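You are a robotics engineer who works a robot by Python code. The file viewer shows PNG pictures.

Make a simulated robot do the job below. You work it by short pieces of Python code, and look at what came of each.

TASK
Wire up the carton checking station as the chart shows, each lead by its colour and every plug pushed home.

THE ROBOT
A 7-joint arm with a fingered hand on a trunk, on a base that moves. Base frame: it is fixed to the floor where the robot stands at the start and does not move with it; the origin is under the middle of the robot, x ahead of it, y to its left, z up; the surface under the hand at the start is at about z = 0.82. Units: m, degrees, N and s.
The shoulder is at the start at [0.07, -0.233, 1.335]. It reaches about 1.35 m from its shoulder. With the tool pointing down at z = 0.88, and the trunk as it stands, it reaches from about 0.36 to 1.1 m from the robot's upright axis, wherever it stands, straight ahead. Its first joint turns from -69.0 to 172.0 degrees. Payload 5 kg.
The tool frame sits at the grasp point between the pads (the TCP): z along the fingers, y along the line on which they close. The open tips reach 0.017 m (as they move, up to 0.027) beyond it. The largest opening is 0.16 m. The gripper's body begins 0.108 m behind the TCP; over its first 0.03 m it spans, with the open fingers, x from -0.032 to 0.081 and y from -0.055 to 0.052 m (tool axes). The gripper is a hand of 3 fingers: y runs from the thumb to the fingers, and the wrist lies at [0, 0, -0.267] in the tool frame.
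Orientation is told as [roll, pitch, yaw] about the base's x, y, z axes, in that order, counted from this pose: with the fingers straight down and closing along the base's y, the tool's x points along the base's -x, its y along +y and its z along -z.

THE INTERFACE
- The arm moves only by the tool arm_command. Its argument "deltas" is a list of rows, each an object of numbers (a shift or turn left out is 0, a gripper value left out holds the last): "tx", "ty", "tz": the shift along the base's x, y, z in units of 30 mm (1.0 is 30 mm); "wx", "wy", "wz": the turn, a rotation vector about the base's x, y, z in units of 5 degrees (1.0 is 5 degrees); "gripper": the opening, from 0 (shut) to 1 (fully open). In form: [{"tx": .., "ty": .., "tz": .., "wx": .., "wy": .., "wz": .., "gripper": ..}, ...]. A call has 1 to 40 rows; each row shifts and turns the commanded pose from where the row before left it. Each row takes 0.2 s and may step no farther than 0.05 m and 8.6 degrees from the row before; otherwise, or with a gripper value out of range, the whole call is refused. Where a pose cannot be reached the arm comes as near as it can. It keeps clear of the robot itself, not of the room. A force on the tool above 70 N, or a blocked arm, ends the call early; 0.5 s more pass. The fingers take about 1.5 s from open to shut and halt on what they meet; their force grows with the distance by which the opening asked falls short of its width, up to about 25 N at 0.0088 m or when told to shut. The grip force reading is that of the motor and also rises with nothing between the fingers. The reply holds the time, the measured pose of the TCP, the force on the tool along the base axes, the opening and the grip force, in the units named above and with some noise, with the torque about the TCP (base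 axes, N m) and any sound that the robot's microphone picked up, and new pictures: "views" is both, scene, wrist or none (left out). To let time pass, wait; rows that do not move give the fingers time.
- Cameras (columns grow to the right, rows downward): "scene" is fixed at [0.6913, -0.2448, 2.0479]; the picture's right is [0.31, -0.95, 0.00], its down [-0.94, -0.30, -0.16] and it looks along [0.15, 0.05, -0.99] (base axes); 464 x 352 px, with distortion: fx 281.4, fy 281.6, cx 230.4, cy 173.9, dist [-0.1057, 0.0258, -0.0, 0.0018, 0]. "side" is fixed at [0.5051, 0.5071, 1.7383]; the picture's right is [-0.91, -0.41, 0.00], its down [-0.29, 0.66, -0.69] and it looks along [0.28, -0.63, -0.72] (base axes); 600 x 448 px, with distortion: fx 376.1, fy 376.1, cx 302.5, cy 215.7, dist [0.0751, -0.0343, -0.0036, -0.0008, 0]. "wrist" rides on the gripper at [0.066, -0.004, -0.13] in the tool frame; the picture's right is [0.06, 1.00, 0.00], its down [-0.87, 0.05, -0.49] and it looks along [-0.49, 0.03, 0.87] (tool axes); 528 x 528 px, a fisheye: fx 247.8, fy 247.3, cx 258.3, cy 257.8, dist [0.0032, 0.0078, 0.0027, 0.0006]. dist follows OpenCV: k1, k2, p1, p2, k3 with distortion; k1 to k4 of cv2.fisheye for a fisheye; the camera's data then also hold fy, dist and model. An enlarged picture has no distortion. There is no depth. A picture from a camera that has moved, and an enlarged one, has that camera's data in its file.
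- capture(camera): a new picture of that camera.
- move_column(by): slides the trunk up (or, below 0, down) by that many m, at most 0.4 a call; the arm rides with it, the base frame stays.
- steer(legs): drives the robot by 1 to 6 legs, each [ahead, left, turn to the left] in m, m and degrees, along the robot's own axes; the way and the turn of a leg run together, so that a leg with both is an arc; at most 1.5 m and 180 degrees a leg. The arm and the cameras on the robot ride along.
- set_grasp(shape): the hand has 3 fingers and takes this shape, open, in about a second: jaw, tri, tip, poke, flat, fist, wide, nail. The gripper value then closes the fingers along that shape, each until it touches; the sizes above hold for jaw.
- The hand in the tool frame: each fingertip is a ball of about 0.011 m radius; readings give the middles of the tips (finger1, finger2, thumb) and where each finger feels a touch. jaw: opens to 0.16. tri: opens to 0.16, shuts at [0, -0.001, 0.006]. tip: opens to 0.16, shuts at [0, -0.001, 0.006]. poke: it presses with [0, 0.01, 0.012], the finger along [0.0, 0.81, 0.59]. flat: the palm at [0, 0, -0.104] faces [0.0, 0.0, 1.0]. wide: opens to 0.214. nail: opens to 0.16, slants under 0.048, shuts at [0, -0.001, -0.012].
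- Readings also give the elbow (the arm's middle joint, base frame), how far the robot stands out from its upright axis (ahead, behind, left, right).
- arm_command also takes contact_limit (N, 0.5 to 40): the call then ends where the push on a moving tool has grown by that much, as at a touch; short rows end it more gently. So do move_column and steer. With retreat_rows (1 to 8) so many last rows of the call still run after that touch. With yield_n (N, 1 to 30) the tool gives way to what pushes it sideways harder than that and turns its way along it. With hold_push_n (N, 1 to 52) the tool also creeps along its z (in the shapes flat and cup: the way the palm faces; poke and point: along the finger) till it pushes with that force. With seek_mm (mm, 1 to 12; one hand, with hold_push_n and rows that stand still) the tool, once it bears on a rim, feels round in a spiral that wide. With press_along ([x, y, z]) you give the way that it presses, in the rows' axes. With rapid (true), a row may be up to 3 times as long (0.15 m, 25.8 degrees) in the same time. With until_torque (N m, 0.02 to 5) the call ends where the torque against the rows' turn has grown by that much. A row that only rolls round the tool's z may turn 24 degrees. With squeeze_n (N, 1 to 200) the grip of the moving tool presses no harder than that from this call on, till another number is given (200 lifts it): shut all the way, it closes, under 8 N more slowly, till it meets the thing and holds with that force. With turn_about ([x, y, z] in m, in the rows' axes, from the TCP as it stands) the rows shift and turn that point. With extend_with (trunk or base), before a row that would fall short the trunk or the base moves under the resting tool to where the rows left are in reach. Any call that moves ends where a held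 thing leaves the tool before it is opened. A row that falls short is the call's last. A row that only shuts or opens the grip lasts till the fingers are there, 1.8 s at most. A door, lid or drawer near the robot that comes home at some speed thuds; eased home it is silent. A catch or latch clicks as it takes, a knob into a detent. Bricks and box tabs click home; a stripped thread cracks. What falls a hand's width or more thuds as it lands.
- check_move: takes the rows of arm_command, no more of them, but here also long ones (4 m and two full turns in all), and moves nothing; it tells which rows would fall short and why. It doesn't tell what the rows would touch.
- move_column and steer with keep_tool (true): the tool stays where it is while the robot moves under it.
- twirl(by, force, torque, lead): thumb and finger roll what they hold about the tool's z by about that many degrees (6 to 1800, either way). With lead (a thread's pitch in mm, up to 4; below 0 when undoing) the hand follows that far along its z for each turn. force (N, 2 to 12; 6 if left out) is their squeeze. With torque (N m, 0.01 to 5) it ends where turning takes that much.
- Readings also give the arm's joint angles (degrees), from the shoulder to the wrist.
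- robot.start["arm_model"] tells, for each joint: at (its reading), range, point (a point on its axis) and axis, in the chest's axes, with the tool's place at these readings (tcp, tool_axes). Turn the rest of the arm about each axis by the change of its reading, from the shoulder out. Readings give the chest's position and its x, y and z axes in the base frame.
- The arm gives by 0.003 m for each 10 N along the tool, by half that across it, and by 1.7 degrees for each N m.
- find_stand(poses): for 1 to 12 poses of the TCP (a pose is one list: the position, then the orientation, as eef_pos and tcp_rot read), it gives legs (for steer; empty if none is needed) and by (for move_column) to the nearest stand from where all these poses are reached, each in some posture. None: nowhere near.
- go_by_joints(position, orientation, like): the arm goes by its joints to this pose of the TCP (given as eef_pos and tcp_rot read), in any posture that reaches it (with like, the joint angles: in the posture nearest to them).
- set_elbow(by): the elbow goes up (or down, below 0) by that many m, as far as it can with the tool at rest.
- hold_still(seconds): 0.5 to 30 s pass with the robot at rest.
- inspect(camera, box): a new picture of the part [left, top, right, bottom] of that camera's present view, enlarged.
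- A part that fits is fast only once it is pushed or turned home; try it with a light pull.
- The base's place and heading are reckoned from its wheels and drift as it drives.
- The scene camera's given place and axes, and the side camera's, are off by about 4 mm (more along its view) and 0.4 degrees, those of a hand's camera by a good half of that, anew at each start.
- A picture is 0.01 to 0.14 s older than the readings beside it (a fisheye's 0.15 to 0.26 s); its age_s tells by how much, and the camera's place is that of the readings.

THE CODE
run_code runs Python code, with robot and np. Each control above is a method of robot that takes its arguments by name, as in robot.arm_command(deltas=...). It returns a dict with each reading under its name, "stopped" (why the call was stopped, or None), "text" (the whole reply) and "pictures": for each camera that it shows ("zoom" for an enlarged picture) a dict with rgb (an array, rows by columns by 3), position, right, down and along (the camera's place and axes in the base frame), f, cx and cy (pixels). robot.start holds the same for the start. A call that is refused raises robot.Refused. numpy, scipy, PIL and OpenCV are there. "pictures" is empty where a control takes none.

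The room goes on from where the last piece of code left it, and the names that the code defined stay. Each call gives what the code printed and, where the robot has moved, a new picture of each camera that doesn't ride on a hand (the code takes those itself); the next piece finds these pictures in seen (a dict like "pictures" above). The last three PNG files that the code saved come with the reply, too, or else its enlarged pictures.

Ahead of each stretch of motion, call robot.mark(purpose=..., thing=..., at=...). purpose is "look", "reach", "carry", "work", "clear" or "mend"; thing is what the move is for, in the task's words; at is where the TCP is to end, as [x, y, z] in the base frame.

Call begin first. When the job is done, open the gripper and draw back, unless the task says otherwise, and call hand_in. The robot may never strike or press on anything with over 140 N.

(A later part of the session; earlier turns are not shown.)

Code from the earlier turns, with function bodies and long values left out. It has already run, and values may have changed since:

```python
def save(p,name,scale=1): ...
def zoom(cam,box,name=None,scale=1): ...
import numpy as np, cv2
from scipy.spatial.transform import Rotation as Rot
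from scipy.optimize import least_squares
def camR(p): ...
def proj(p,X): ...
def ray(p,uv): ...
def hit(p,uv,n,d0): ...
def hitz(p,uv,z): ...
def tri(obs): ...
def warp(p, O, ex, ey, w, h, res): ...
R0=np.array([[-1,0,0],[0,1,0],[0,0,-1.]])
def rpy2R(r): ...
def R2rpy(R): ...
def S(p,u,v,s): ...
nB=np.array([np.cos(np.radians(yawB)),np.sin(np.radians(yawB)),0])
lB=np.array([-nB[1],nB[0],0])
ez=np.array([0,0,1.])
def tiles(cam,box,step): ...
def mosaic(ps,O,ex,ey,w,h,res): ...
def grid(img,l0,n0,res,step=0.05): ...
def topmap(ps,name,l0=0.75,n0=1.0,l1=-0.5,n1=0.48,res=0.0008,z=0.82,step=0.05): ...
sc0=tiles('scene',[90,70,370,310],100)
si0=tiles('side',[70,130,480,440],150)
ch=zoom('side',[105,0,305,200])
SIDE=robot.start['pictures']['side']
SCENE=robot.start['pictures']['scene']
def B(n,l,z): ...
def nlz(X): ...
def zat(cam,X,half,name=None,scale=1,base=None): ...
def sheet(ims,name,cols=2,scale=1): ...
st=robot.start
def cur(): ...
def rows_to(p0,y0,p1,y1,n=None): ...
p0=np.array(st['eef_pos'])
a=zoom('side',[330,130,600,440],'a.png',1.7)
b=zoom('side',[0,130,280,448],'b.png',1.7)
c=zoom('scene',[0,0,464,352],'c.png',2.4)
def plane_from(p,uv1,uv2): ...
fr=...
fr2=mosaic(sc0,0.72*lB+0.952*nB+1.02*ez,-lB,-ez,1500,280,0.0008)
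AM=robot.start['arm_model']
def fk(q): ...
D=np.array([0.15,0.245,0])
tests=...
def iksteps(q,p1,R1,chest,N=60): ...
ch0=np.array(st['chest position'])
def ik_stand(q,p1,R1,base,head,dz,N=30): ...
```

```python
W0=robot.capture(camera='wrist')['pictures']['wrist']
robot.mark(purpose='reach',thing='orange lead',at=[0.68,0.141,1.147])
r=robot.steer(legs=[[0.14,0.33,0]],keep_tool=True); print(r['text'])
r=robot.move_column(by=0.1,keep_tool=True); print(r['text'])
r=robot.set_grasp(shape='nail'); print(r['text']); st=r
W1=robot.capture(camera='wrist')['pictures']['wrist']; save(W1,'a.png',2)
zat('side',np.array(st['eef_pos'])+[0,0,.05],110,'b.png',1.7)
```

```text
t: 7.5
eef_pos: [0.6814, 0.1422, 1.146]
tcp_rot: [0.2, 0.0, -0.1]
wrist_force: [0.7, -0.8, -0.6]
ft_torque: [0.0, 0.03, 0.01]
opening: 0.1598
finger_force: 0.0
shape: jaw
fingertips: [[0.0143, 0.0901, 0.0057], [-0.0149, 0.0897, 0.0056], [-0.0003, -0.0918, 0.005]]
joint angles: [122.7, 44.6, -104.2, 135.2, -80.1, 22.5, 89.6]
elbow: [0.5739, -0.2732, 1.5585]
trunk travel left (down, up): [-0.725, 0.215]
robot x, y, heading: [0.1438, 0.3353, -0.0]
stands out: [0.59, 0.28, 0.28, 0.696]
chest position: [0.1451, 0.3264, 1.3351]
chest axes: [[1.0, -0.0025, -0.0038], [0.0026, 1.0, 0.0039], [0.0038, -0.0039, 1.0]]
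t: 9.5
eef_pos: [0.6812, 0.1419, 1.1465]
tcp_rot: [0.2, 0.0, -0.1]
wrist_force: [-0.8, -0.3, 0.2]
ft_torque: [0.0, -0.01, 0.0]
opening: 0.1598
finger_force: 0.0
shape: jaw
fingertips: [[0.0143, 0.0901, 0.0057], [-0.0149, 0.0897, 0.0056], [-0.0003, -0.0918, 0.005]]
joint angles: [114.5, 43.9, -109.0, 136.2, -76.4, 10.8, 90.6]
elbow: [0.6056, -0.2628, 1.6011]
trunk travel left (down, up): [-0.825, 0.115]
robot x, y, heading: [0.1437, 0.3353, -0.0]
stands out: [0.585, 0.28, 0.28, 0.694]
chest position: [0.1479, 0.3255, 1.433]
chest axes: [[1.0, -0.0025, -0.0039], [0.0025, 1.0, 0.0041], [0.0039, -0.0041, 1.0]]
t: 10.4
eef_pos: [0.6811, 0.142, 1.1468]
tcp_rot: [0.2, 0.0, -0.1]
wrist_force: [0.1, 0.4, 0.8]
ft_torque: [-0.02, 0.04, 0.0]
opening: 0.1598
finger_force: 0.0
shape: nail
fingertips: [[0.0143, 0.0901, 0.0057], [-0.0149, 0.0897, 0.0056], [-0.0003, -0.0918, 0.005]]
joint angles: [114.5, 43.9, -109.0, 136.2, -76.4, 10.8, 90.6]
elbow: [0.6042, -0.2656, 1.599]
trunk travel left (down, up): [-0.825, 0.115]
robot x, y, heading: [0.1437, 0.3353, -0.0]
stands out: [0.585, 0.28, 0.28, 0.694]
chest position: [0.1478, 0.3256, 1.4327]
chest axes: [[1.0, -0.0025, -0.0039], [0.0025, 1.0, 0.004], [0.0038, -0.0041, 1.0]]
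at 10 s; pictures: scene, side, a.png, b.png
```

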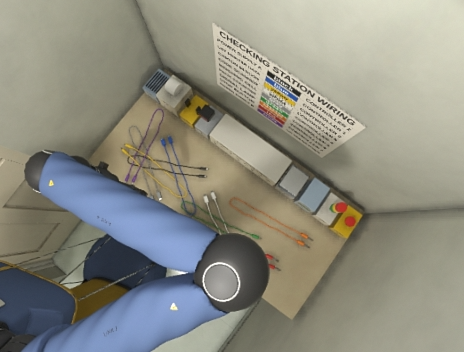

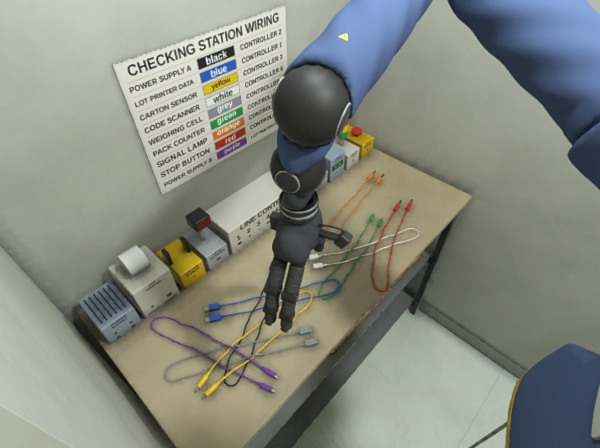

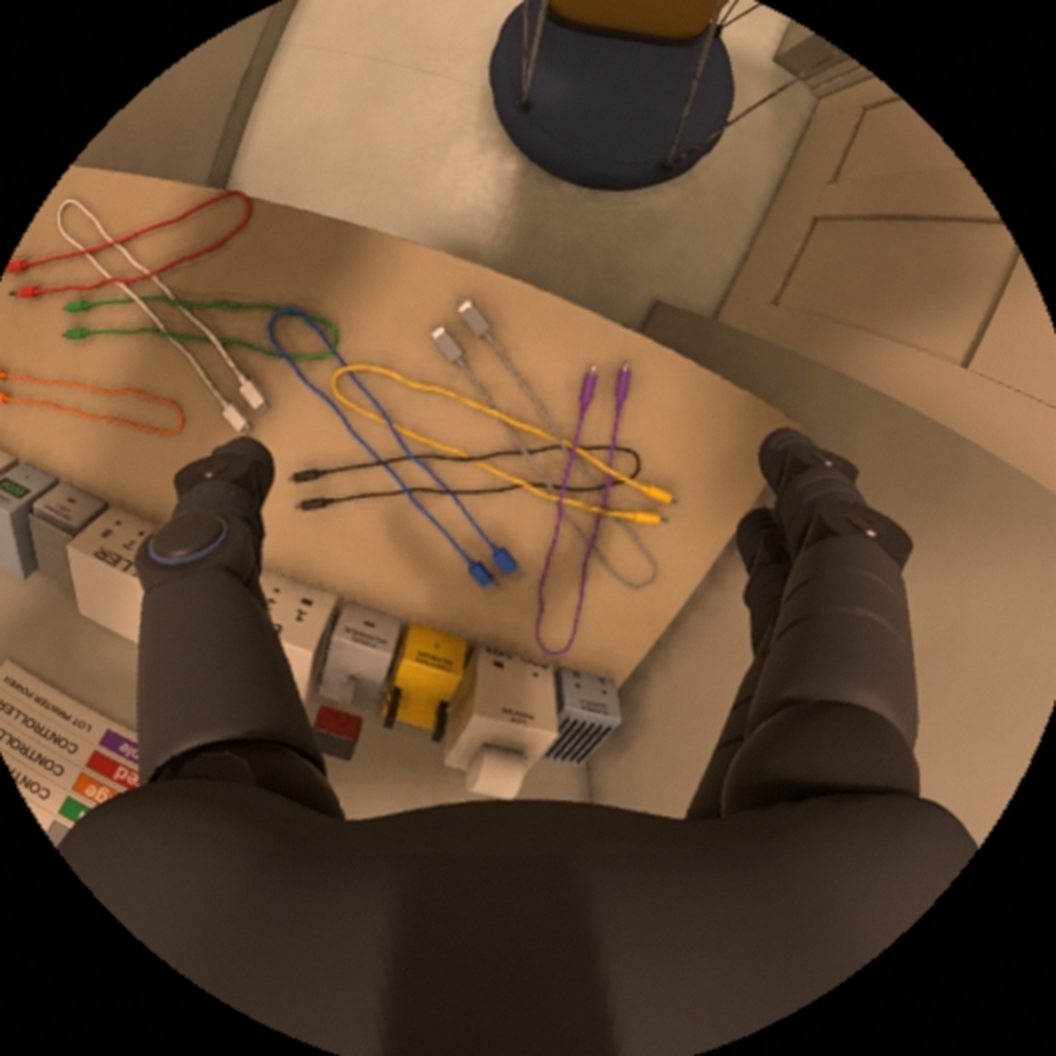

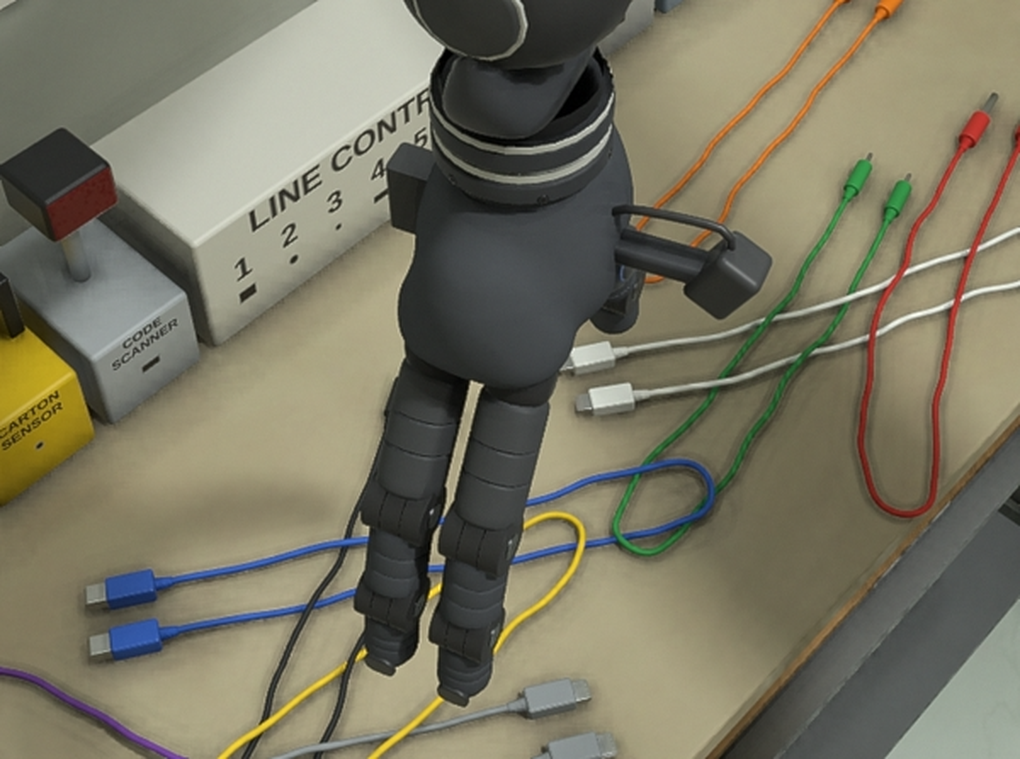

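```python
lib2 = r'''
LOG=[]
def pose(): return np.array(st['eef_pos'],float), rpy2R(st['tcp_rot'])
def Ryaw(yaw,pitch=0,roll=0):
    # yaw about z, then pitch about the turned y (+ = fingers point back toward the camera side), roll about turned x
    return Rot.from_euler('ZYX',[yaw,pitch,roll],degrees=True).as_matrix()@R0
def ypr(R): return Rot.from_matrix(R@R0.T).as_euler('ZYX',degrees=True)
def brief(r):
    p=np.array(r['eef_pos'])
    print('t',r['t'],'nlz',nlz(p).round(4),'ypr',ypr(rpy2R(r['tcp_rot'])).round(1),'F',nlz(r['wrist_force']).round(1),'T',r.get('ft_torque'),'open',r['opening'],'gf',r['finger_force'],'elb',nlz(r['elbow']).round(2),'q',np.round(r['joint angles']).astype(int).tolist())
    known=('t:','eef_pos','tcp_rot','wrist_force','ft_torque','opening','finger_force','shape','fingertips','joint angles','elbow','trunk travel','robot x','stands out','chest ')
    ex=[l for l in r['text'].split('\n') if not l.startswith(known)]
    if ex or r['stopped']: print('   >>',r['stopped'],ex)
def cmd(rows,show=True,**kw):
    global st
    r=robot.arm_command(deltas=rows,**kw); st=r; LOG.append((rows,kw,{k:v for k,v in r.items() if k!='pictures'}))
    if show: brief(r)
    return r
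def mkrows(P,Rs,g=None):
    rows=[]
    for i in range(1,len(P)):
        d=(P[i]-P[i-1])/0.03; w=np.degrees(Rot.from_matrix(Rs[i]@Rs[i-1].T).as_rotvec())/5
        row=dict(tx=float(d[0]),ty=float(d[1]),tz=float(d[2]),wx=float(w[0]),wy=float(w[1]),wz=float(w[2]))
        if g is not None and g[i] is not None: row['gripper']=float(g[i])
        rows.append(row)
    return rows
def plan(way,vmax=0.04,wmax=8.0,start=None,round_=0.3):
    # way: list of (pos,(yaw,pitch,roll)); yaw is unwrapped by the caller (from YAW)
    p,R=pose() if start is None else start; a=ypr(R); a[0]+=360*np.round((YAW[0]-a[0])/360)
    K=np.array([np.r_[p,a]]+[np.r_[np.asarray(w[0],float),np.asarray(w[1],float)] for w in way])
    for _ in range(3 if len(K)>2 else 0):
        Q=[K[0]]
        for i in range(len(K)-1):
            if i>0: Q.append(K[i]+(K[i+1]-K[i])*(round_ if _==0 else .25))
            if i<len(K)-2: Q.append(K[i+1]+(K[i]-K[i+1])*(round_ if _==0 else .25))
        Q.append(K[-1]); K=np.array(Q)
    c=np.maximum(np.linalg.norm(np.diff(K[:,:3],axis=0),axis=1)/vmax,np.linalg.norm(np.diff(K[:,3:],axis=0),axis=1)/wmax)
    s=np.r_[0,np.cumsum(c)]; T=s[-1]
    n=int(np.ceil(T))
    if T>2:
        n=int(np.ceil(T+1.4)); wts=np.ones(n); wts[0]=.5; wts[-1]=.35; wts[-2]=.75
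    else: n=max(n,1); wts=np.ones(n)
    u=np.r_[0,np.cumsum(wts)]/wts.sum()*T
    Z=np.array([np.interp(u,s,K[:,j]) for j in range(6)]).T
    return Z[:,:3],[Ryaw(*z[3:]) for z in Z],Z
YAW=[0.0]
def go(way,grip=None,vmax=0.04,wmax=8.0,tail=0,grip_from=0,**kw):
    P,Rs,Z=plan(way,vmax,wmax)
    g=None
    if grip is not None: g=[None if i<=grip_from else grip/0.16 for i in range(len(P))]
    rows=mkrows(P,Rs,g)+[{} for _ in range(tail)]
    while rows:
        r=cmd(rows[:40],**kw); rows=rows[40:]
        if r['stopped']: break
    y=ypr(pose()[1])[0]
    ref=Z[np.argmin(np.linalg.norm(Z[:,:3]-pose()[0],axis=1)+0.002*np.abs((Z[:,3]-y+180)%360-180)),3]
    YAW[0]=y+360*np.round((ref-y)/360)
    return r
def chk(way,**kw):
    P,Rs,Z=plan(way,**kw); print(len(P)-1,'rows;',robot.check_move(deltas=mkrows(P,Rs)[:40])['text'].split('\n')[0])
'''
open('lib2.py','w').write(lib2); exec(lib2)
# camera corrections
CAL=dict(side=np.zeros(6),scene=np.zeros(6),wrist=np.zeros(6))
def fix(p,cal=None):
    c=(CAL if cal is None else cal)[p['cam']]; R=camR(p)
    R2=Rot.from_rotvec(c[3:]).as_matrix()@R
    q=dict(p); q['position']=np.asarray(p['position'])+c[:3]@R; q['right'],q['down'],q['along']=R2
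    return q
def zoom(cam,box,name=None,scale=1):
    r=robot.inspect(camera=cam,box=[int(b) for b in box]); p=dict(r['pictures']['zoom']); p['cam']=cam; p['st']=len(LOG)
    if name: save(p,name,scale)
    return p
def cap(cam):
    r=robot.capture(camera=cam); p=dict(r['pictures'][cam]); p['cam']=cam; p['st']=len(LOG); return p
SIDE=dict(SIDE,cam='side'); SCENE=dict(SCENE,cam='scene')
for p in sc0: p['cam']='scene'
for p in si0: p['cam']='side'
def zat(cam,X,half,name=None,scale=1,base=None):
    if base is None: base={'side':SIDE,'scene':SCENE}.get(cam) or cap('wrist')
    u,v=proj(fix(base),X); H,W=base['rgb'].shape[:2]; hy=half*H/W
    u=min(max(u,half),W-half); v=min(max(v,hy),H-hy)
    return zoom(cam,[round(u-half),round(v-hy),round(u+half),round(v+hy)],name,scale)
SL={'A':.647,'B':.607,'PP':.546,'PD':.496,'CS':.4155,'SC':.3303,'1':.2513,'2':.2113,'3':.1713,'4':.1313,'5':.0913,'6':.0513,'7':.0113,'8':-.0287,'WC':-.112,'PC':-.203,'SL':-.293,'SB':-.378}
SOCK={k:B(.9525+(.647-l)*0.008,l,.848) for k,l in SL.items()}
def findsock(p,k,win=0.012,res=0.00015,X=None,show=None):
    q=fix(p); X=SOCK[k] if X is None else X; N=int(2*win/res)
    O=X+win*lB+win*ez
    uv=proj(q,np.array([O,O-2*win*lB,O-2*win*ez,O-2*win*lB-2*win*ez])); H,W=p['rgb'].shape[:2]
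    c=proj(q,X)
    if c[0]<15 or c[1]<15 or c[0]>W-15 or c[1]>H-15: return None
    im=warp(q,O,-lB,-ez,N,N,res); g=cv2.GaussianBlur(im.astype(np.float32)[...,:2].mean(2),(0,0),1.5)
    bg=np.median(g); lo=g.min(); m=(g<lo+0.45*(bg-lo)).astype(np.uint8)
    n,lab,stats,cen=cv2.connectedComponentsWithStats(m)
    best=None
    for i in range(1,n):
        x,y,w,h,a=stats[i]
        if x==0 or y==0 or x+w==N or y+h==N or a*res*res<4e-6: continue
        d=np.hypot(*(cen[i]-N/2))
        if best is None or d<best[0]: best=(d,i)
    if best is not None:
        i=best[1]; cv2.drawMarker(im,tuple(int(round(v)) for v in cen[i]),(255,0,0),markerSize=8)
    cv2.putText(im,k,(2,12),0,0.45,(255,0,0))
    if show is not None: show.append(im)
    if best is None: return None
    Y=O-cen[i][0]*res*lB-cen[i][1]*res*ez
    return dict(uv=proj(q,Y),X=Y,size=stats[i][2:4]*res)
OBS=[]
def strip(p): return {k:v for k,v in p.items() if k!='rgb'}
sh=[]; tmp=[]
wb=cap('wrist')
for cam,half in (('side',40),('wrist',40)):
    for k in SOCK:
        p=zat(cam,SOCK[k],half,base=wb if cam=='wrist' else None); f=findsock(p,k,win=0.016,res=0.0002,show=sh)
        if f: tmp.append((k,p,f)); print(cam,k,nlz(f['X']),f['size'])
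sheet(sh,'a.png',cols=9)
```

```text
side A [0.9525 0.6475 0.8419] [0.0064 0.0064]
side B [0.9528 0.6071 0.8423] [0.0064 0.0064]
side PP [0.9533 0.5464 0.8426] [0.0066 0.0066]
side PD [0.9537 0.4959 0.843 ] [0.0132 0.0094]
side CS [0.9544 0.4152 0.8438] [0.0044 0.0042]
side SC [0.955  0.3297 0.8445] [0.0132 0.0056]
side 1 [0.9557 0.2492 0.8448] [0.0132 0.0094]
side 2 [0.956  0.209  0.8451] [0.0068 0.0066]
side 3 [0.9563 0.1688 0.8454] [0.0046 0.0044]
side 5 [0.9569 0.1022 0.8367] [0.0024 0.0046]
side PC [ 0.9593 -0.2164  0.8486] [0.0038 0.004 ]
wrist A [0.9525 0.6447 0.8534] [0.0062 0.006 ]
wrist B [0.9528 0.6048 0.8535] [0.0062 0.006 ]
wrist PP [0.9533 0.5449 0.8538] [0.0064 0.0064]
wrist PD [0.9537 0.4952 0.854 ] [0.013 0.009]
wrist CS [0.9544 0.4159 0.8545] [0.0044 0.0042]
wrist SC [0.955  0.3313 0.8548] [0.013  0.0054]
wrist 1 [0.9557 0.252  0.8553] [0.0128 0.0092]
wrist 2 [0.956  0.2124 0.8555] [0.0066 0.0064]
wrist 6 [0.9573 0.0587 0.8433] [0.0028 0.0054]
wrist 7 [0.9576 0.014  0.8562] [0.0072 0.007 ]
wrist 8 [ 0.9579 -0.0257  0.8564] [0.0072 0.007 ]
wrist WC [ 0.9586 -0.1126  0.8568] [0.0126 0.0054]
wrist PC [ 0.9593 -0.2085  0.8573] [0.0038 0.0036]
at 10 s; pictures: a.png
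```

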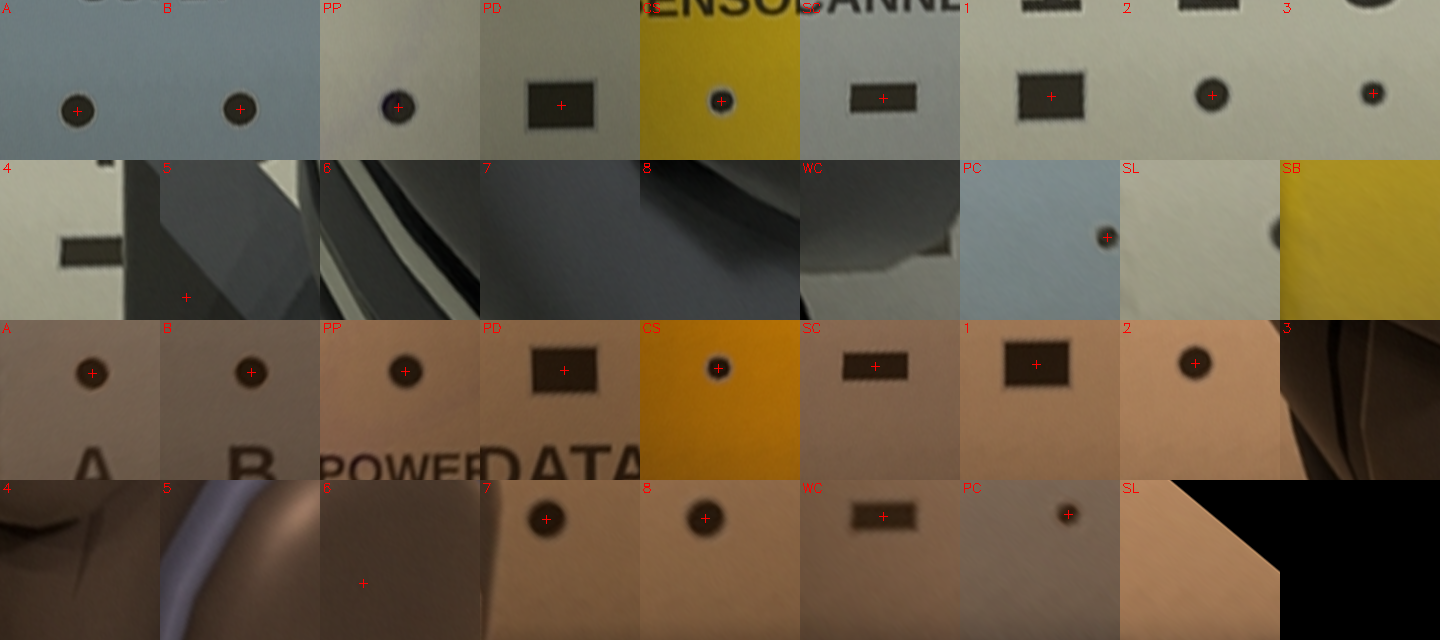

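```python
for k,p,f in tmp:
    if (p['cam'],k) in [('side','5'),('wrist','6')]: continue
    OBS.append((k,strip(p),f['uv']))
chk([(B(.77,-.02,1.03),(-50,0,0))])
robot.mark(purpose='reach',thing='orange lead plug',at=B(.87,-.295,.825).tolist())
go([(B(.77,-.02,1.03),(-50,0,0))],grip=0.026,tail=1)
print(st['fingertips'],st['opening'])
wb=cap('wrist'); save(wb,'a.png',2)
zat('side',pose()[0]+[0,0,.05],70,'b.png',1.7)
zat('wrist',pose()[0],70,'c.png',1.7)
```

```text
13 rows; every row is in reach
t 14.1 nlz [ 0.769  -0.0189  1.0328] ypr [-50.    0.3  -0.2] F [-0.5  0.1 -0.8] T [0.01, -0.02, 0.02] open 0.0258 gf 0.0 elb [ 0.47 -0.31  1.47] q [119, 80, -128, 112, -80, 1, 81]
   >> None ["joints allow a turn about the tool's z of: [90.0, -250.0]"]
[[0.0143, 0.0236, -0.0112], [-0.0148, 0.0247, -0.0122], [0.0, -0.0257, -0.0122]] 0.0258
at 14 s; pictures: scene, side, a.png, b.png, c.png
```

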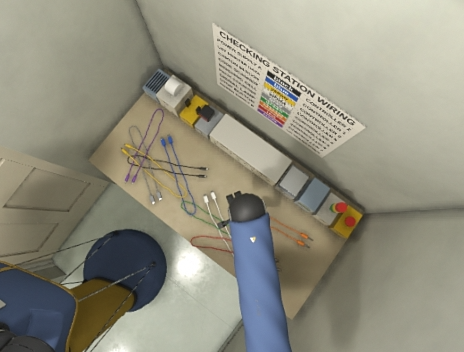

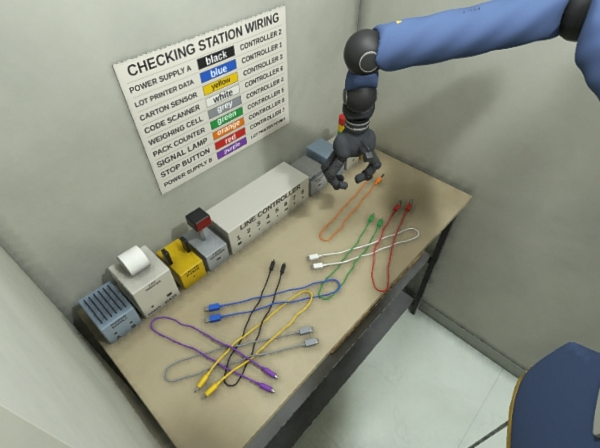

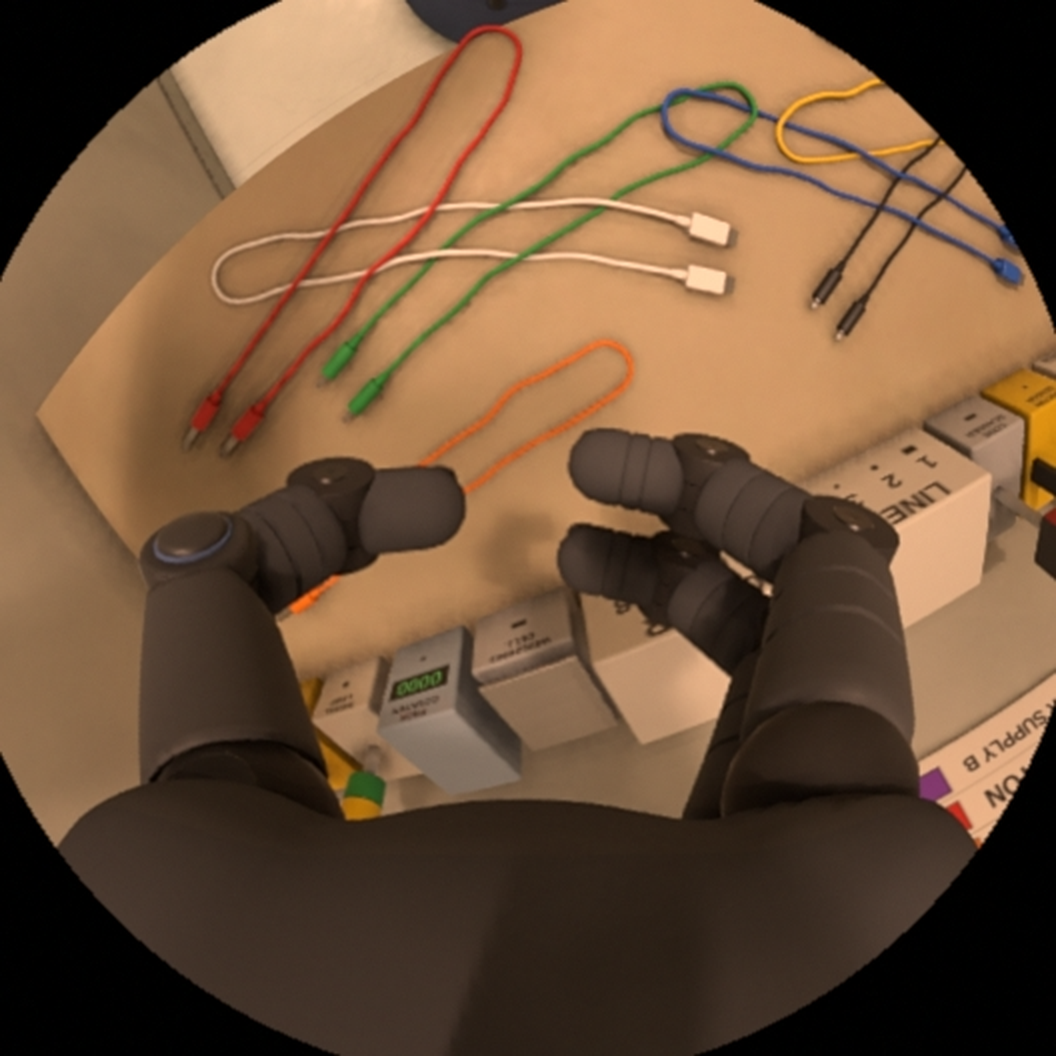

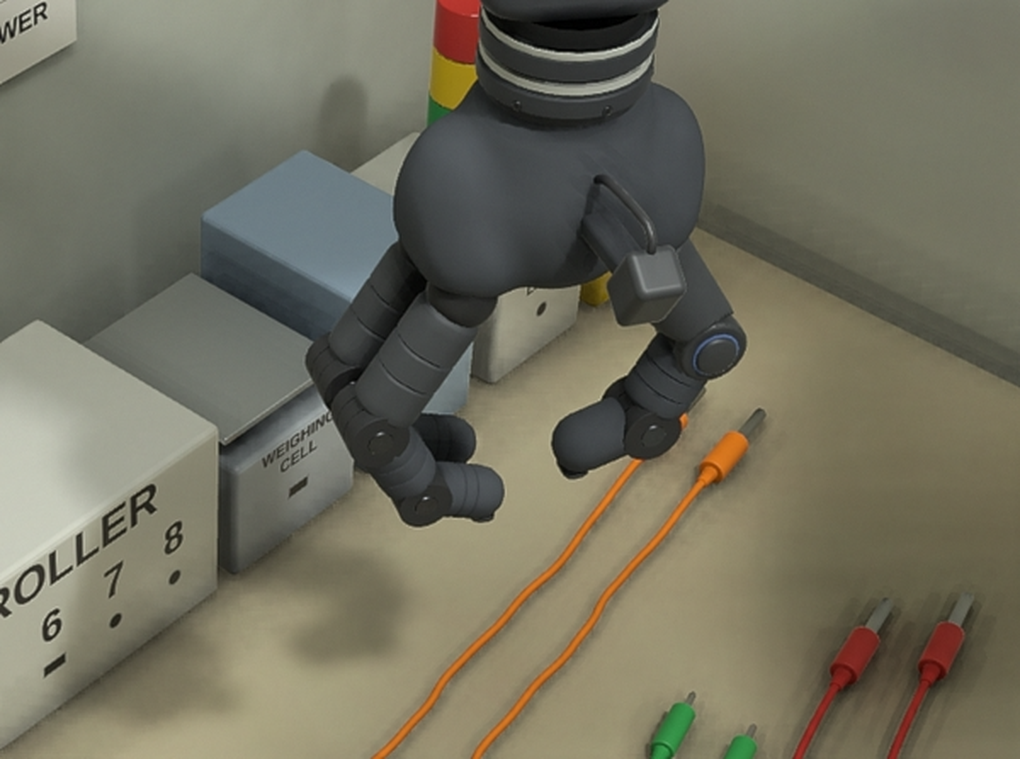

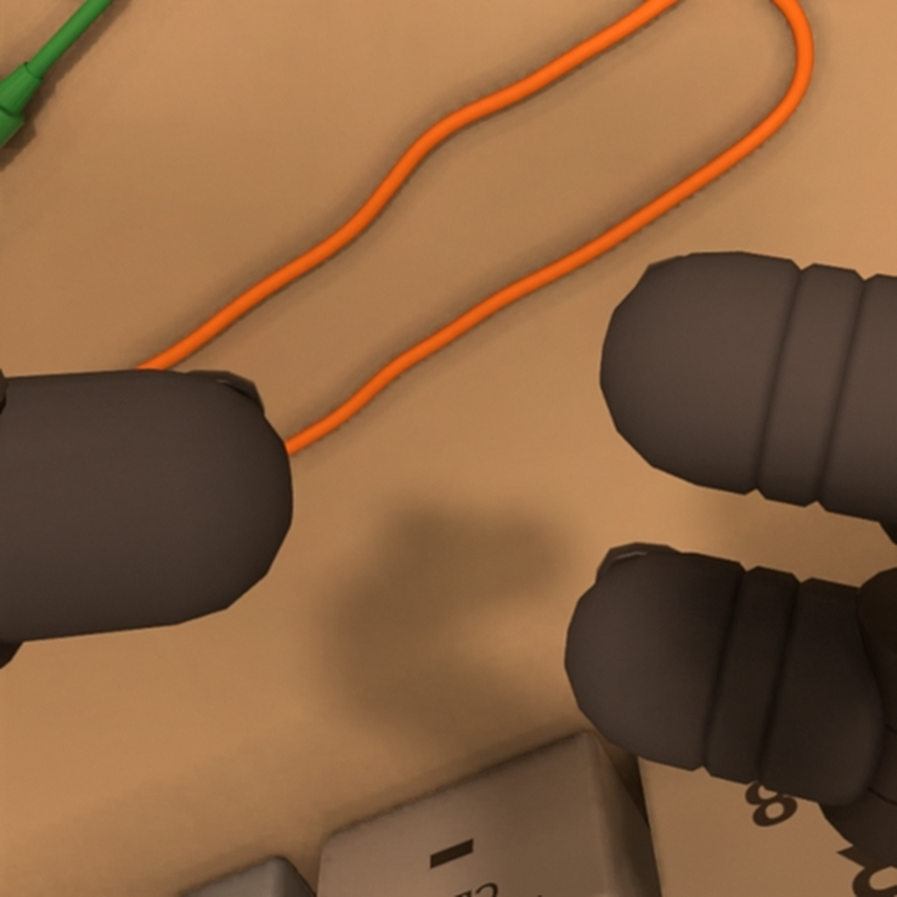

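```python
sh=[]; tmp=[]
wb=cap('wrist')
SOCK['PC']=B(.9593,-.212,.852);SOCK['SL']=B(.96,-.304,.852);SOCK['SB']=B(.961,-.392,.852);SOCK['WC']=B(.9586,-.116,.852)
for cam,half,ks in (('side',40,['4','5','6','7','8','WC','PC','SL','SB']),('wrist',40,['CS','SC','1','2','3','WC','PC','SL','SB']),('scene',35,['A','PD','SC','1','2','4','WC','SL','SB'])):
    for k in ks:
        p=zat(cam,SOCK[k],half,base=wb if cam=='wrist' else None); f=findsock(p,k,win=0.016 if cam!='scene' else 0.04,res=0.0002 if cam!='scene' else 0.0005,show=sh)
        if f: tmp.append((k,p,f)); print(cam,k,nlz(f['X']),f['size'])
sheet(sh,'a.png',cols=9)
```

```text
side 4 [0.9566 0.1286 0.8457] [0.0134 0.006 ]
side 5 [0.9569 0.0886 0.8461] [0.0044 0.0044]
side 6 [0.9573 0.0486 0.8466] [0.0134 0.006 ]
side 7 [0.9576 0.0086 0.8468] [0.0076 0.0074]
side 8 [ 0.9579 -0.0315  0.8471] [0.0074 0.0076]
side WC [ 0.9586 -0.1193  0.8478] [0.013  0.0056]
side SL [ 0.96   -0.3109  0.8493] [0.0072 0.0072]
wrist CS [0.9544 0.4216 0.8493] [0.0048 0.0046]
wrist SC [0.955  0.3355 0.8503] [0.0134 0.0056]
wrist 1 [0.9557 0.255  0.851 ] [0.0132 0.009 ]
wrist 2 [0.956  0.2148 0.8513] [0.0068 0.0064]
wrist 3 [0.9563 0.1748 0.8514] [0.0046 0.0044]
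wrist WC [ 0.9586 -0.112   0.8531] [0.013  0.0056]
wrist PC [ 0.9593 -0.208   0.8537] [0.004 0.004]
wrist SL [ 0.96   -0.3019  0.8541] [0.0074 0.0072]
scene A [0.9525 0.6464 0.8512] [0.0025 0.003 ]
scene PD [0.9537 0.5157 0.8155] [0.014  0.0085]
scene SC [0.955  0.3439 0.825 ] [0.0115 0.0035]
scene 1 [0.9557 0.2613 0.8564] [0.008 0.017]
scene 2 [0.956  0.2207 0.8569] [0.0115 0.017 ]
scene 4 [0.9566 0.1388 0.8619] [0.012  0.0165]
scene WC [ 0.9586 -0.1077  0.8464] [0.0115 0.004 ]
scene SL [ 0.96   -0.3207  0.8263] [0.004 0.005]
scene SB [ 0.961  -0.3866  0.8574] [0.0045 0.004 ]
at 14 s; pictures: a.png
```

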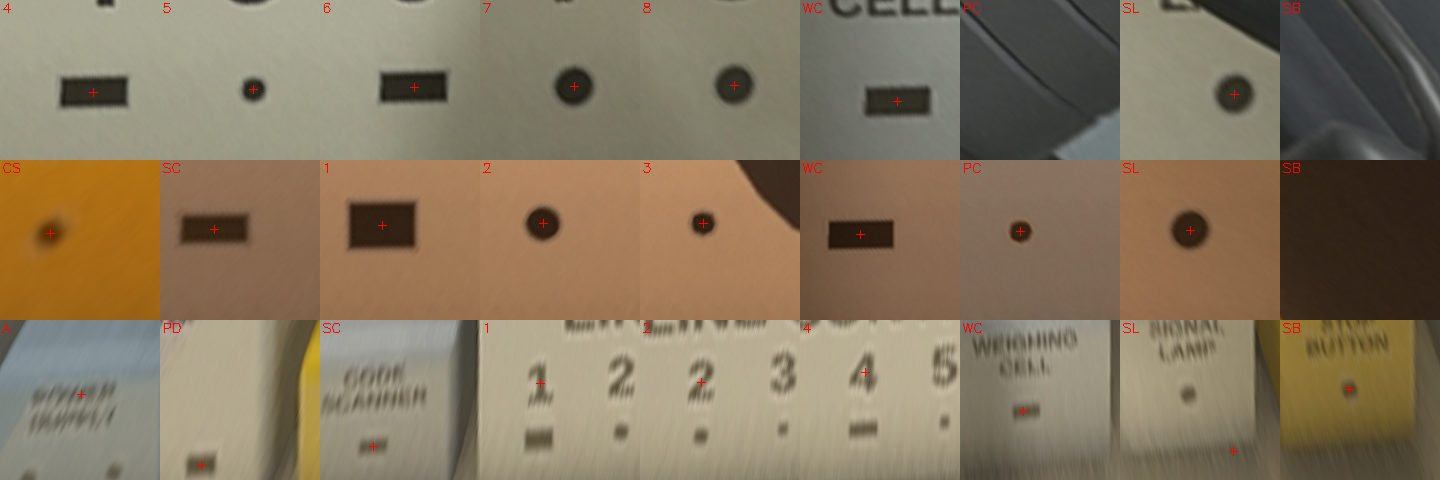

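```python
for k,p,f in tmp:
    if p['cam']=='scene' or (p['cam'],k)==('wrist','CS'): continue
    OBS.append((k,strip(p),f['uv']))
for k,(u,v) in {'PD':(200-160,464-320),'SC':(373-320,446-320),'1':(538-480,440-320),'2':(700-640,436-320),'4':(863-800,430-320),'WC':(1026-960,411-320),'SL':(1188-1120,394-320),'SB':(1350-1280,389-320)}.items():
    Y=SOCK[k]+0.04*lB+0.04*ez-u*.0005*lB-v*.0005*ez
    OBS.append((k,strip(SCENE),proj(SCENE,Y)))
PL={'O1':(.872,-.297),'O2':(.838,-.302),'R1':(.709,-.228),'R2':(.682,-.26),'N1':(.741,-.13),'N2':(.708,-.133),'W1':(.768,.122),'W2':(.737,.139),'K1':(.833,.232),'K2':(.803,.216),'B1':(.849,.437),'B2':(.819,.454),'G1':(.622,.313),'G2':(.589,.327),'P1':(.603,.449),'P2':(.588,.477),'Y1':(.707,.571),'Y2':(.676,.57)}
def topv(p,X,win=0.04,res=0.00025):
    N=int(round(2*win/res)); return warp(fix(p),X+win*lB+win*nB,-lB,-nB,N,N,res)
def blob(p,X,win=0.04,res=0.00025,op=0.0085):
    im=topv(p,X,win,res); lab=cv2.cvtColor(cv2.GaussianBlur(im,(0,0),1),cv2.COLOR_RGB2LAB).astype(float); N=im.shape[0]
    c=np.median(lab[N//2-8:N//2+8,N//2-8:N//2+8].reshape(-1,3),0); bg=np.median(lab.reshape(-1,3),0)
    w=np.array([.35,1,1]); m=(np.linalg.norm((lab-c)*w,axis=2)<np.linalg.norm((lab-bg)*w,axis=2)).astype(np.uint8)
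    k=int(op/res)|1; m=cv2.morphologyEx(m,cv2.MORPH_CLOSE,np.ones((5,5),np.uint8)); m=cv2.morphologyEx(m,cv2.MORPH_OPEN,cv2.getStructuringElement(cv2.MORPH_ELLIPSE,(k,k)))
    n,L,stt,cen=cv2.connectedComponentsWithStats(m)
    if n<2: return None,im
    i=1+np.argmin(np.linalg.norm(cen[1:]-N/2,axis=1)); cs,_=cv2.findContours((L==i).astype(np.uint8),0,1)
    im=im.copy(); cv2.drawContours(im,cs,-1,(0,255,255),1)
    return X+win*lB+win*nB-cen[i][0]*res*lB-cen[i][1]*res*nB,im
sh=[];tmp=[]
for k in ['O1','R1','N1','N2','W1','B1','B2','P1','Y1']:
    for cam,half,dl in (('scene',25,.003),('side',35,-.006),('wrist',35,0)):
        X=B(PL[k][0],PL[k][1]+dl,.82)
        p=zat(cam,X,half,base=wb if cam=='wrist' else None); Y,im=blob(p,X,win=0.03,res=0.0003); sh.append(im)
        if Y is not None: tmp.append((k,p,proj(fix(p),Y)))
sheet([sh[3*i+j] for j in range(3) for i in range(9)],'a.png',cols=9)
```

```text
at 14 s; pictures: a.png
```

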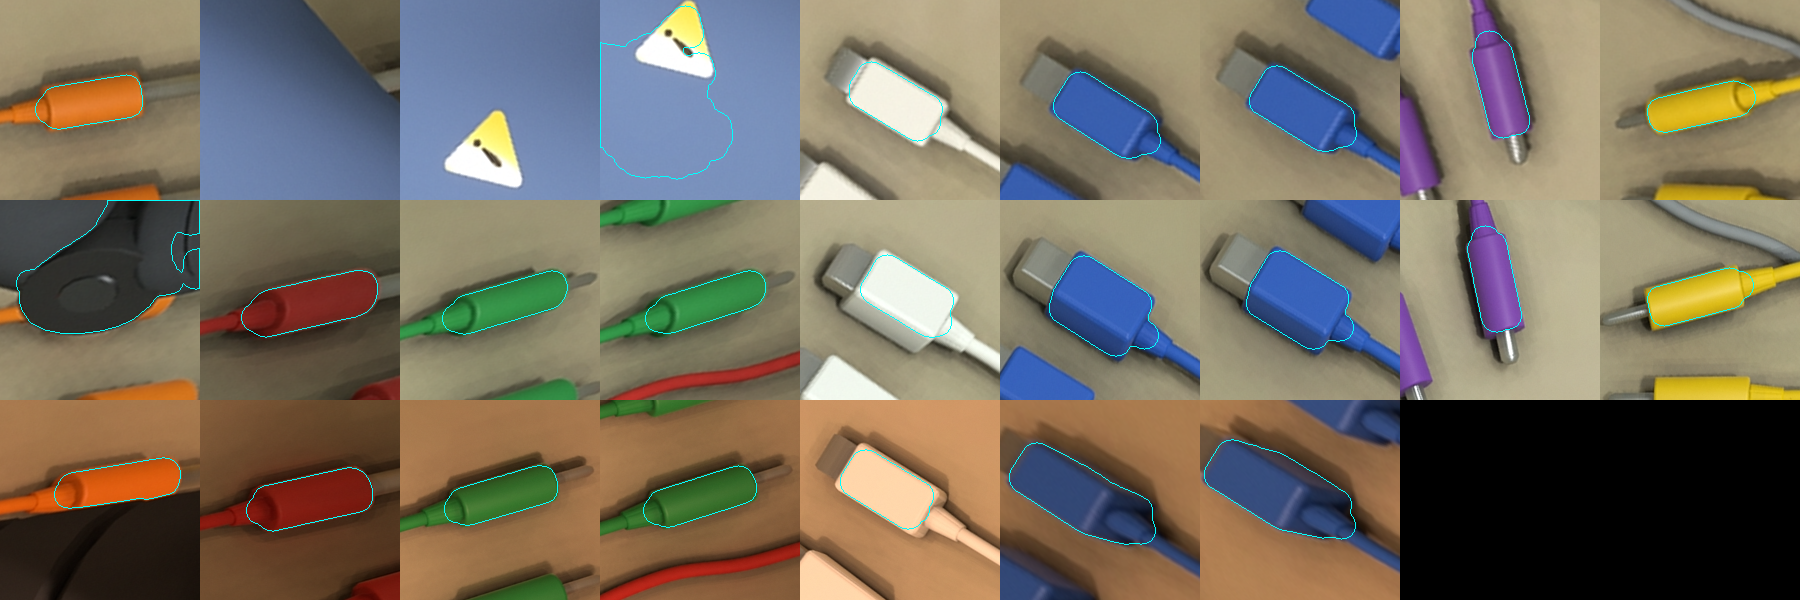

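```python
good={'O1':['scene'],'R1':['side','wrist'],'N1':['side','wrist'],'N2':['side','wrist'],'W1':['scene','side','wrist'],'B1':['scene','side'],'B2':['scene','side'],'P1':['scene','side'],'Y1':['scene','side']}
POBS=[(k,strip(p),uv) for k,p,uv in tmp if p['cam'] in good[k] and len(good[k])>1]
SK=list(SL)
BA={}
def bundle(verbose=True):
    global SOCK
    pk=sorted({o[0] for o in POBS}); sts=sorted({o[1]['st'] for o in OBS+POBS if o[1]['cam']=='wrist'})
    def unpack(x):
        cal=dict(side=x[0:6],scene=x[6:12],wrist=x[12:18]); n0,sl,z0,zp=x[18:22]; i=22
        ls=x[i:i+len(SK)]; i+=len(SK); dz=x[i:i+2*len(SK)].reshape(-1,2); i+=2*len(SK)
        pp=x[i:i+3*len(pk)].reshape(-1,3); i+=3*len(pk); e=x[i:].reshape(-1,6)
        S_={k:B(n0+sl*l+d[0],l,z0+d[1]) for k,l,d in zip(SK,ls,dz)}
        P_={k:B(q[0],q[1],zp+q[2]) for k,q in zip(pk,pp)}
        return cal,S_,P_,e,dz,pp
    def res(x):
        cal,S_,P_,e,dz,pp=unpack(x); out=[]
        for lst,D_,sig in ((OBS,S_,1),(POBS,P_,4)):
            for k,p,uv in lst:
                c=dict(cal)
                if p['cam']=='wrist': c['wrist']=cal['wrist']+e[sts.index(p['st'])]
                q=fix(p,c); dist=np.linalg.norm(D_[k]-q['position'])
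                s={'side':.00025,'scene':.0006,'wrist':.00015}[p['cam']]*(sig if p['cam']!='scene' else 1.5)
                out.append((proj(q,D_[k])-uv)/p['f']*dist/s)
        out+= [cal['side']/np.array([.006,.006,.008,.007,.007,.007]),cal['scene']/np.array([.006,.006,.008,.007,.007,.007]),cal['wrist']/np.array([.002,.002,.003,.004,.004,.004]),(e/np.array([.0003]*3+[.0012]*3)).ravel(),dz.ravel()/.0002,pp[:,2]/.001]
        return np.concatenate(out)
    x0=np.r_[CAL['side'],CAL['scene'],CAL['wrist'],.958,-.008,.85,.82,[nlz(SOCK[k])[1] for k in SK],np.zeros(2*len(SK)),np.ravel([[*PL0[k],0] for k in pk]),np.zeros(6*len(sts))]
    s=least_squares(res,x0,loss='soft_l1',x_scale=0.001); cal,S_,P_,e,dz,pp=unpack(s.x)
    CAL.update({k:v.copy() for k,v in cal.items()}); SOCK=S_
    cov=np.linalg.inv(s.jac.T@s.jac); sd=np.sqrt(np.diag(cov)); BA.update(n0=s.x[18],sl=s.x[19],z0=s.x[20],zp=s.x[21])
    if verbose:
        for i,k in enumerate(('side','scene','wrist')): print(k,CAL[k]*1000,'+-',sd[6*i:6*i+6]*1000)
        print('plane',s.x[18:22],'+-',sd[18:22]); print({k:round(nlz(v)[1],4) for k,v in S_.items()})
        r=res(s.x)[:2*len(OBS+POBS)].reshape(-1,2); print('rms',np.sqrt((r**2).mean()),[(o[0],o[1]['cam'],x.round(1)) for o,x in zip(OBS+POBS,r) if abs(x).max()>2.5])
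        print('pose noise',np.abs(e).max(0)*1000)
PL0=dict(PL)
bundle()
```

```text
side [-4.7007 -0.2565  6.8816 -0.8815  1.5066 -2.1681] +- [3.8151 3.5277 3.1952 2.7195 2.9852 3.1111]
scene [-0.8038 -0.8276 -1.2356 -0.8506 -3.5348 -4.0621] +- [4.5093 4.7403 3.7736 3.9205 3.7614 3.0545]
wrist [ 1.0218  0.2504 -0.0192  0.1803 -3.0116  0.0122] +- [1.6213 1.6138 2.6484 2.1548 1.9982 2.5962]
plane [ 0.9585 -0.0121  0.8536  0.8297] +- [0.0029 0.003  0.0033 0.0035]
{'A': np.float64(0.648), 'B': np.float64(0.6082), 'PP': np.float64(0.5484), 'PD': np.float64(0.4986), 'CS': np.float64(0.4192), 'SC': np.float64(0.3347), '1': np.float64(0.2552), '2': np.float64(0.2154), '3': np.float64(0.1755), '4': np.float64(0.1358), '5': np.float64(0.0961), '6': np.float64(0.0563), '7': np.float64(0.0167), '8': np.float64(-0.0232), 'WC': np.float64(-0.1105), 'PC': np.float64(-0.2069), 'SL': np.float64(-0.3012), 'SB': np.float64(-0.3912)}
rms 0.27864194130245934 []
pose noise [0.0285 0.0679 0.0552 0.7376 1.1985 0.5155]
at 14 s; pictures: none, as the robot has not moved
```

```python
PLW={k:B(v[0],v[1],.83) for k,v in PL.items()}
yawB=-19.2
nB=np.array([np.cos(np.radians(yawB)),np.sin(np.radians(yawB)),0]); lB=np.array([-nB[1],nB[0],0])
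PL0={k:nlz(v)[:2] for k,v in PLW.items()}
bundle(False); print(BA); print({k:round(float(nlz(v)[1]),4) for k,v in SOCK.items()})
p=zat('scene',PLW['O1'],25); Y,im=blob(p,PLW['O1']); print(nlz(Y))
chk([(B(.865,-.31,.93),(-90,0,0))])
st=robot.set_grasp(shape='tip'); brief(st)
go([(B(.84,-.22,.98),(-80,0,0))],grip=0.022,tail=1)
print(st['fingertips'],st['opening'])
wb=cap('wrist'); save(wb,'a.png',2)
zat('side',pose()[0]+[0,0,.05],60,'b.png',1.7)
```

```text
{'n0': np.float64(0.9584529774041554), 'sl': np.float64(0.0001169139377701863), 'z0': np.float64(0.8536046046529593), 'zp': np.float64(0.8297080244186882)}
{'A': 0.6363, 'B': 0.5965, 'PP': 0.5367, 'PD': 0.4869, 'CS': 0.4075, 'SC': 0.323, '1': 0.2435, '2': 0.2037, '3': 0.1638, '4': 0.1241, '5': 0.0844, '6': 0.0446, '7': 0.0049, '8': -0.0349, 'WC': -0.1222, 'PC': -0.2186, 'SL': -0.313, 'SB': -0.403}
[ 0.8684 -0.3015  0.83  ]
10 rows; every row is in reach
t 15.0 nlz [ 0.7688 -0.0283  1.0327] ypr [-50.    0.3  -0.3] F [-0.2 -0.1  0.1] T [-0.01, 0.02, 0.0] open 0.1586 gf 0.0 elb [ 0.47 -0.32  1.47] q [119, 80, -128, 112, -80, 1, 80]
t 17.1 nlz [ 0.8413 -0.2218  0.9801] ypr [-79.9  -0.4  -0. ] F [ 0.8 -0.1 -0.1] T [0.03, 0.0, 0.01] open 0.0345 gf 0.1 elb [ 0.44 -0.33  1.45] q [112, 84, -126, 88, -76, 2, 84]
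   >> None ["joints allow a turn about the tool's z of: [90.0, -250.0]"]
[[0.0153, 0.0236, 0.0062], [-0.0147, 0.0224, 0.0055], [-0.0002, -0.0347, 0.0046]] 0.0345
at 17 s; pictures: scene, side, a.png, b.png
```

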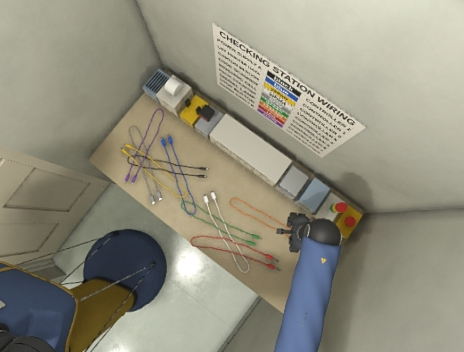

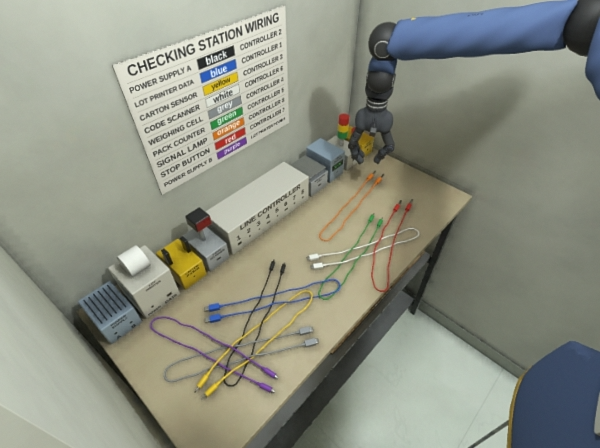

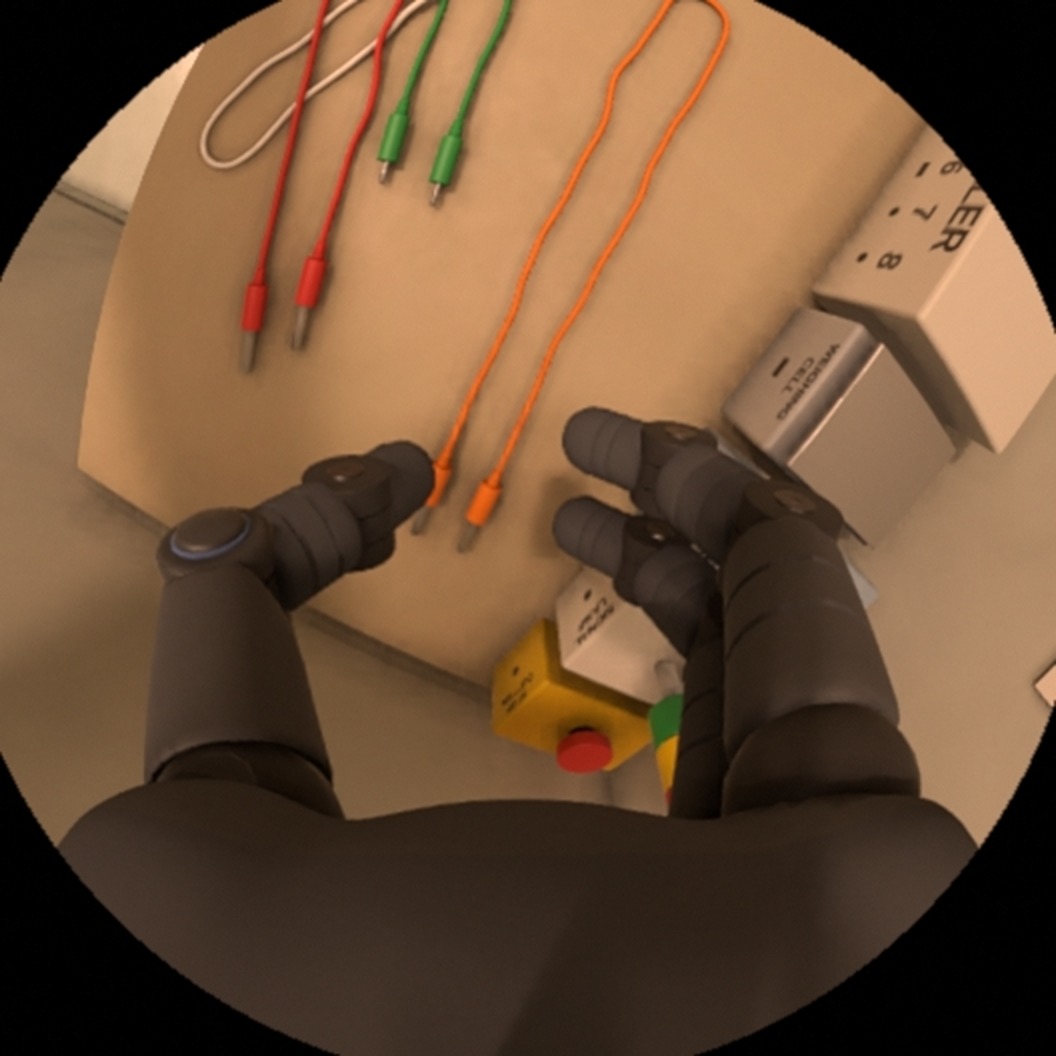

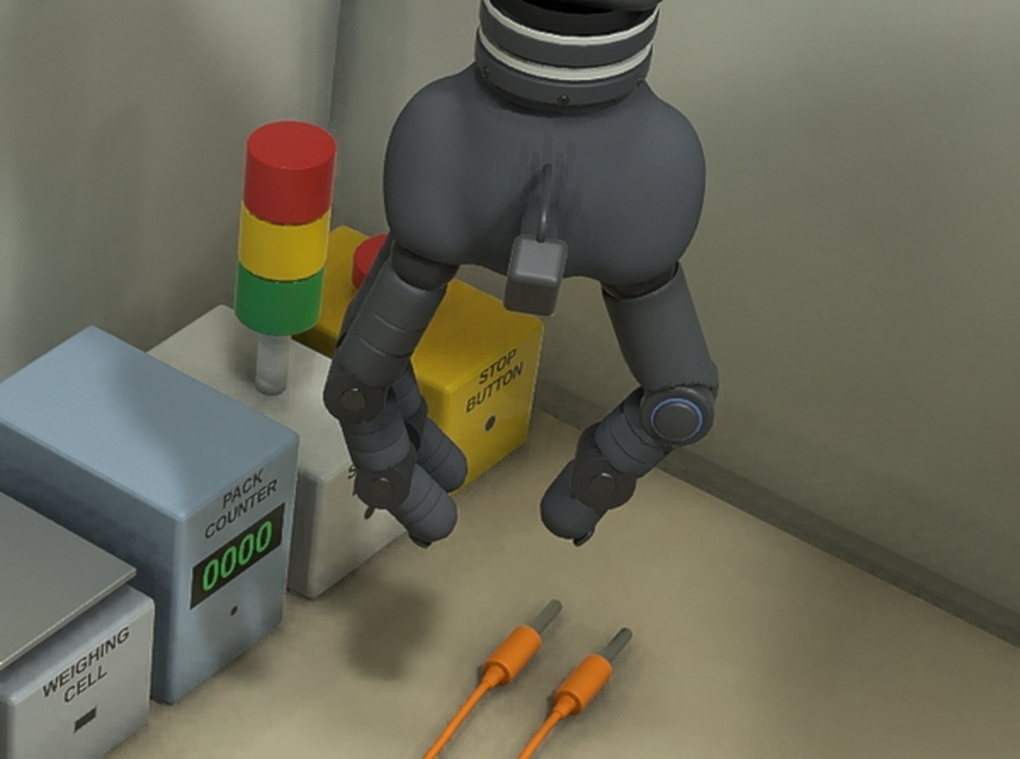

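```python
st=robot.hold_still(seconds=0.5); brief(st); print(st['fingertips']); LOG.append(None)
wb=cap('wrist')
sh=[]; tmp=[]
for cam,half,ks in (('side',40,['PC','SB']),('wrist',40,['6','7','8','WC','SL','SB'])):
    for k in ks:
        p=zat(cam,SOCK[k],half,base=wb if cam=='wrist' else None); f=findsock(p,k,win=0.012,res=0.00015,show=sh)
        if f: tmp.append((k,p,f)); print(cam,k,nlz(f['X']-SOCK[k])*1000,f['size'])
sheet(sh,'a.png',cols=8)
hs=zat('side',pose()[0]+[0,0,.04],40,'b.png',2)
hw=zoom('wrist',[50,120,450,520],'c.png',2)
```

```text
t 17.9 nlz [ 0.8415 -0.2219  0.98  ] ypr [-79.9  -0.4  -0. ] F [-0.4  0.4  0.9] T [0.01, -0.02, 0.0] open 0.0213 gf 0.0 elb [ 0.44 -0.33  1.45] q [112, 84, -126, 88, -76, 2, 84]
   >> None ['mean force: [-0.09, -0.13, -0.13]']
[[0.0154, 0.0186, 0.0059], [-0.0152, 0.0179, 0.0061], [0.0003, -0.0209, 0.0032]]
side PC [-0.      0.1707  0.3826] [0.004  0.0039]
side SB [-0.      0.7878  0.1551] [0.007 0.007]
wrist 6 [-0.     -3.1972  0.9229] [0.0133 0.0057]
wrist 7 [ 0.     -3.0152  0.7706] [0.0073 0.007 ]
wrist 8 [-0.     -2.8038  1.0711] [0.0075 0.0073]
wrist WC [-0.     -2.4141  1.076 ] [0.013  0.0054]
wrist SL [-0.     -0.7481  0.9818] [0.0073 0.0072]
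wrist SB [0.     0.8452 1.0207] [0.0073 0.0072]
at 18 s; pictures: scene, side, a.png, b.png, c.png
```

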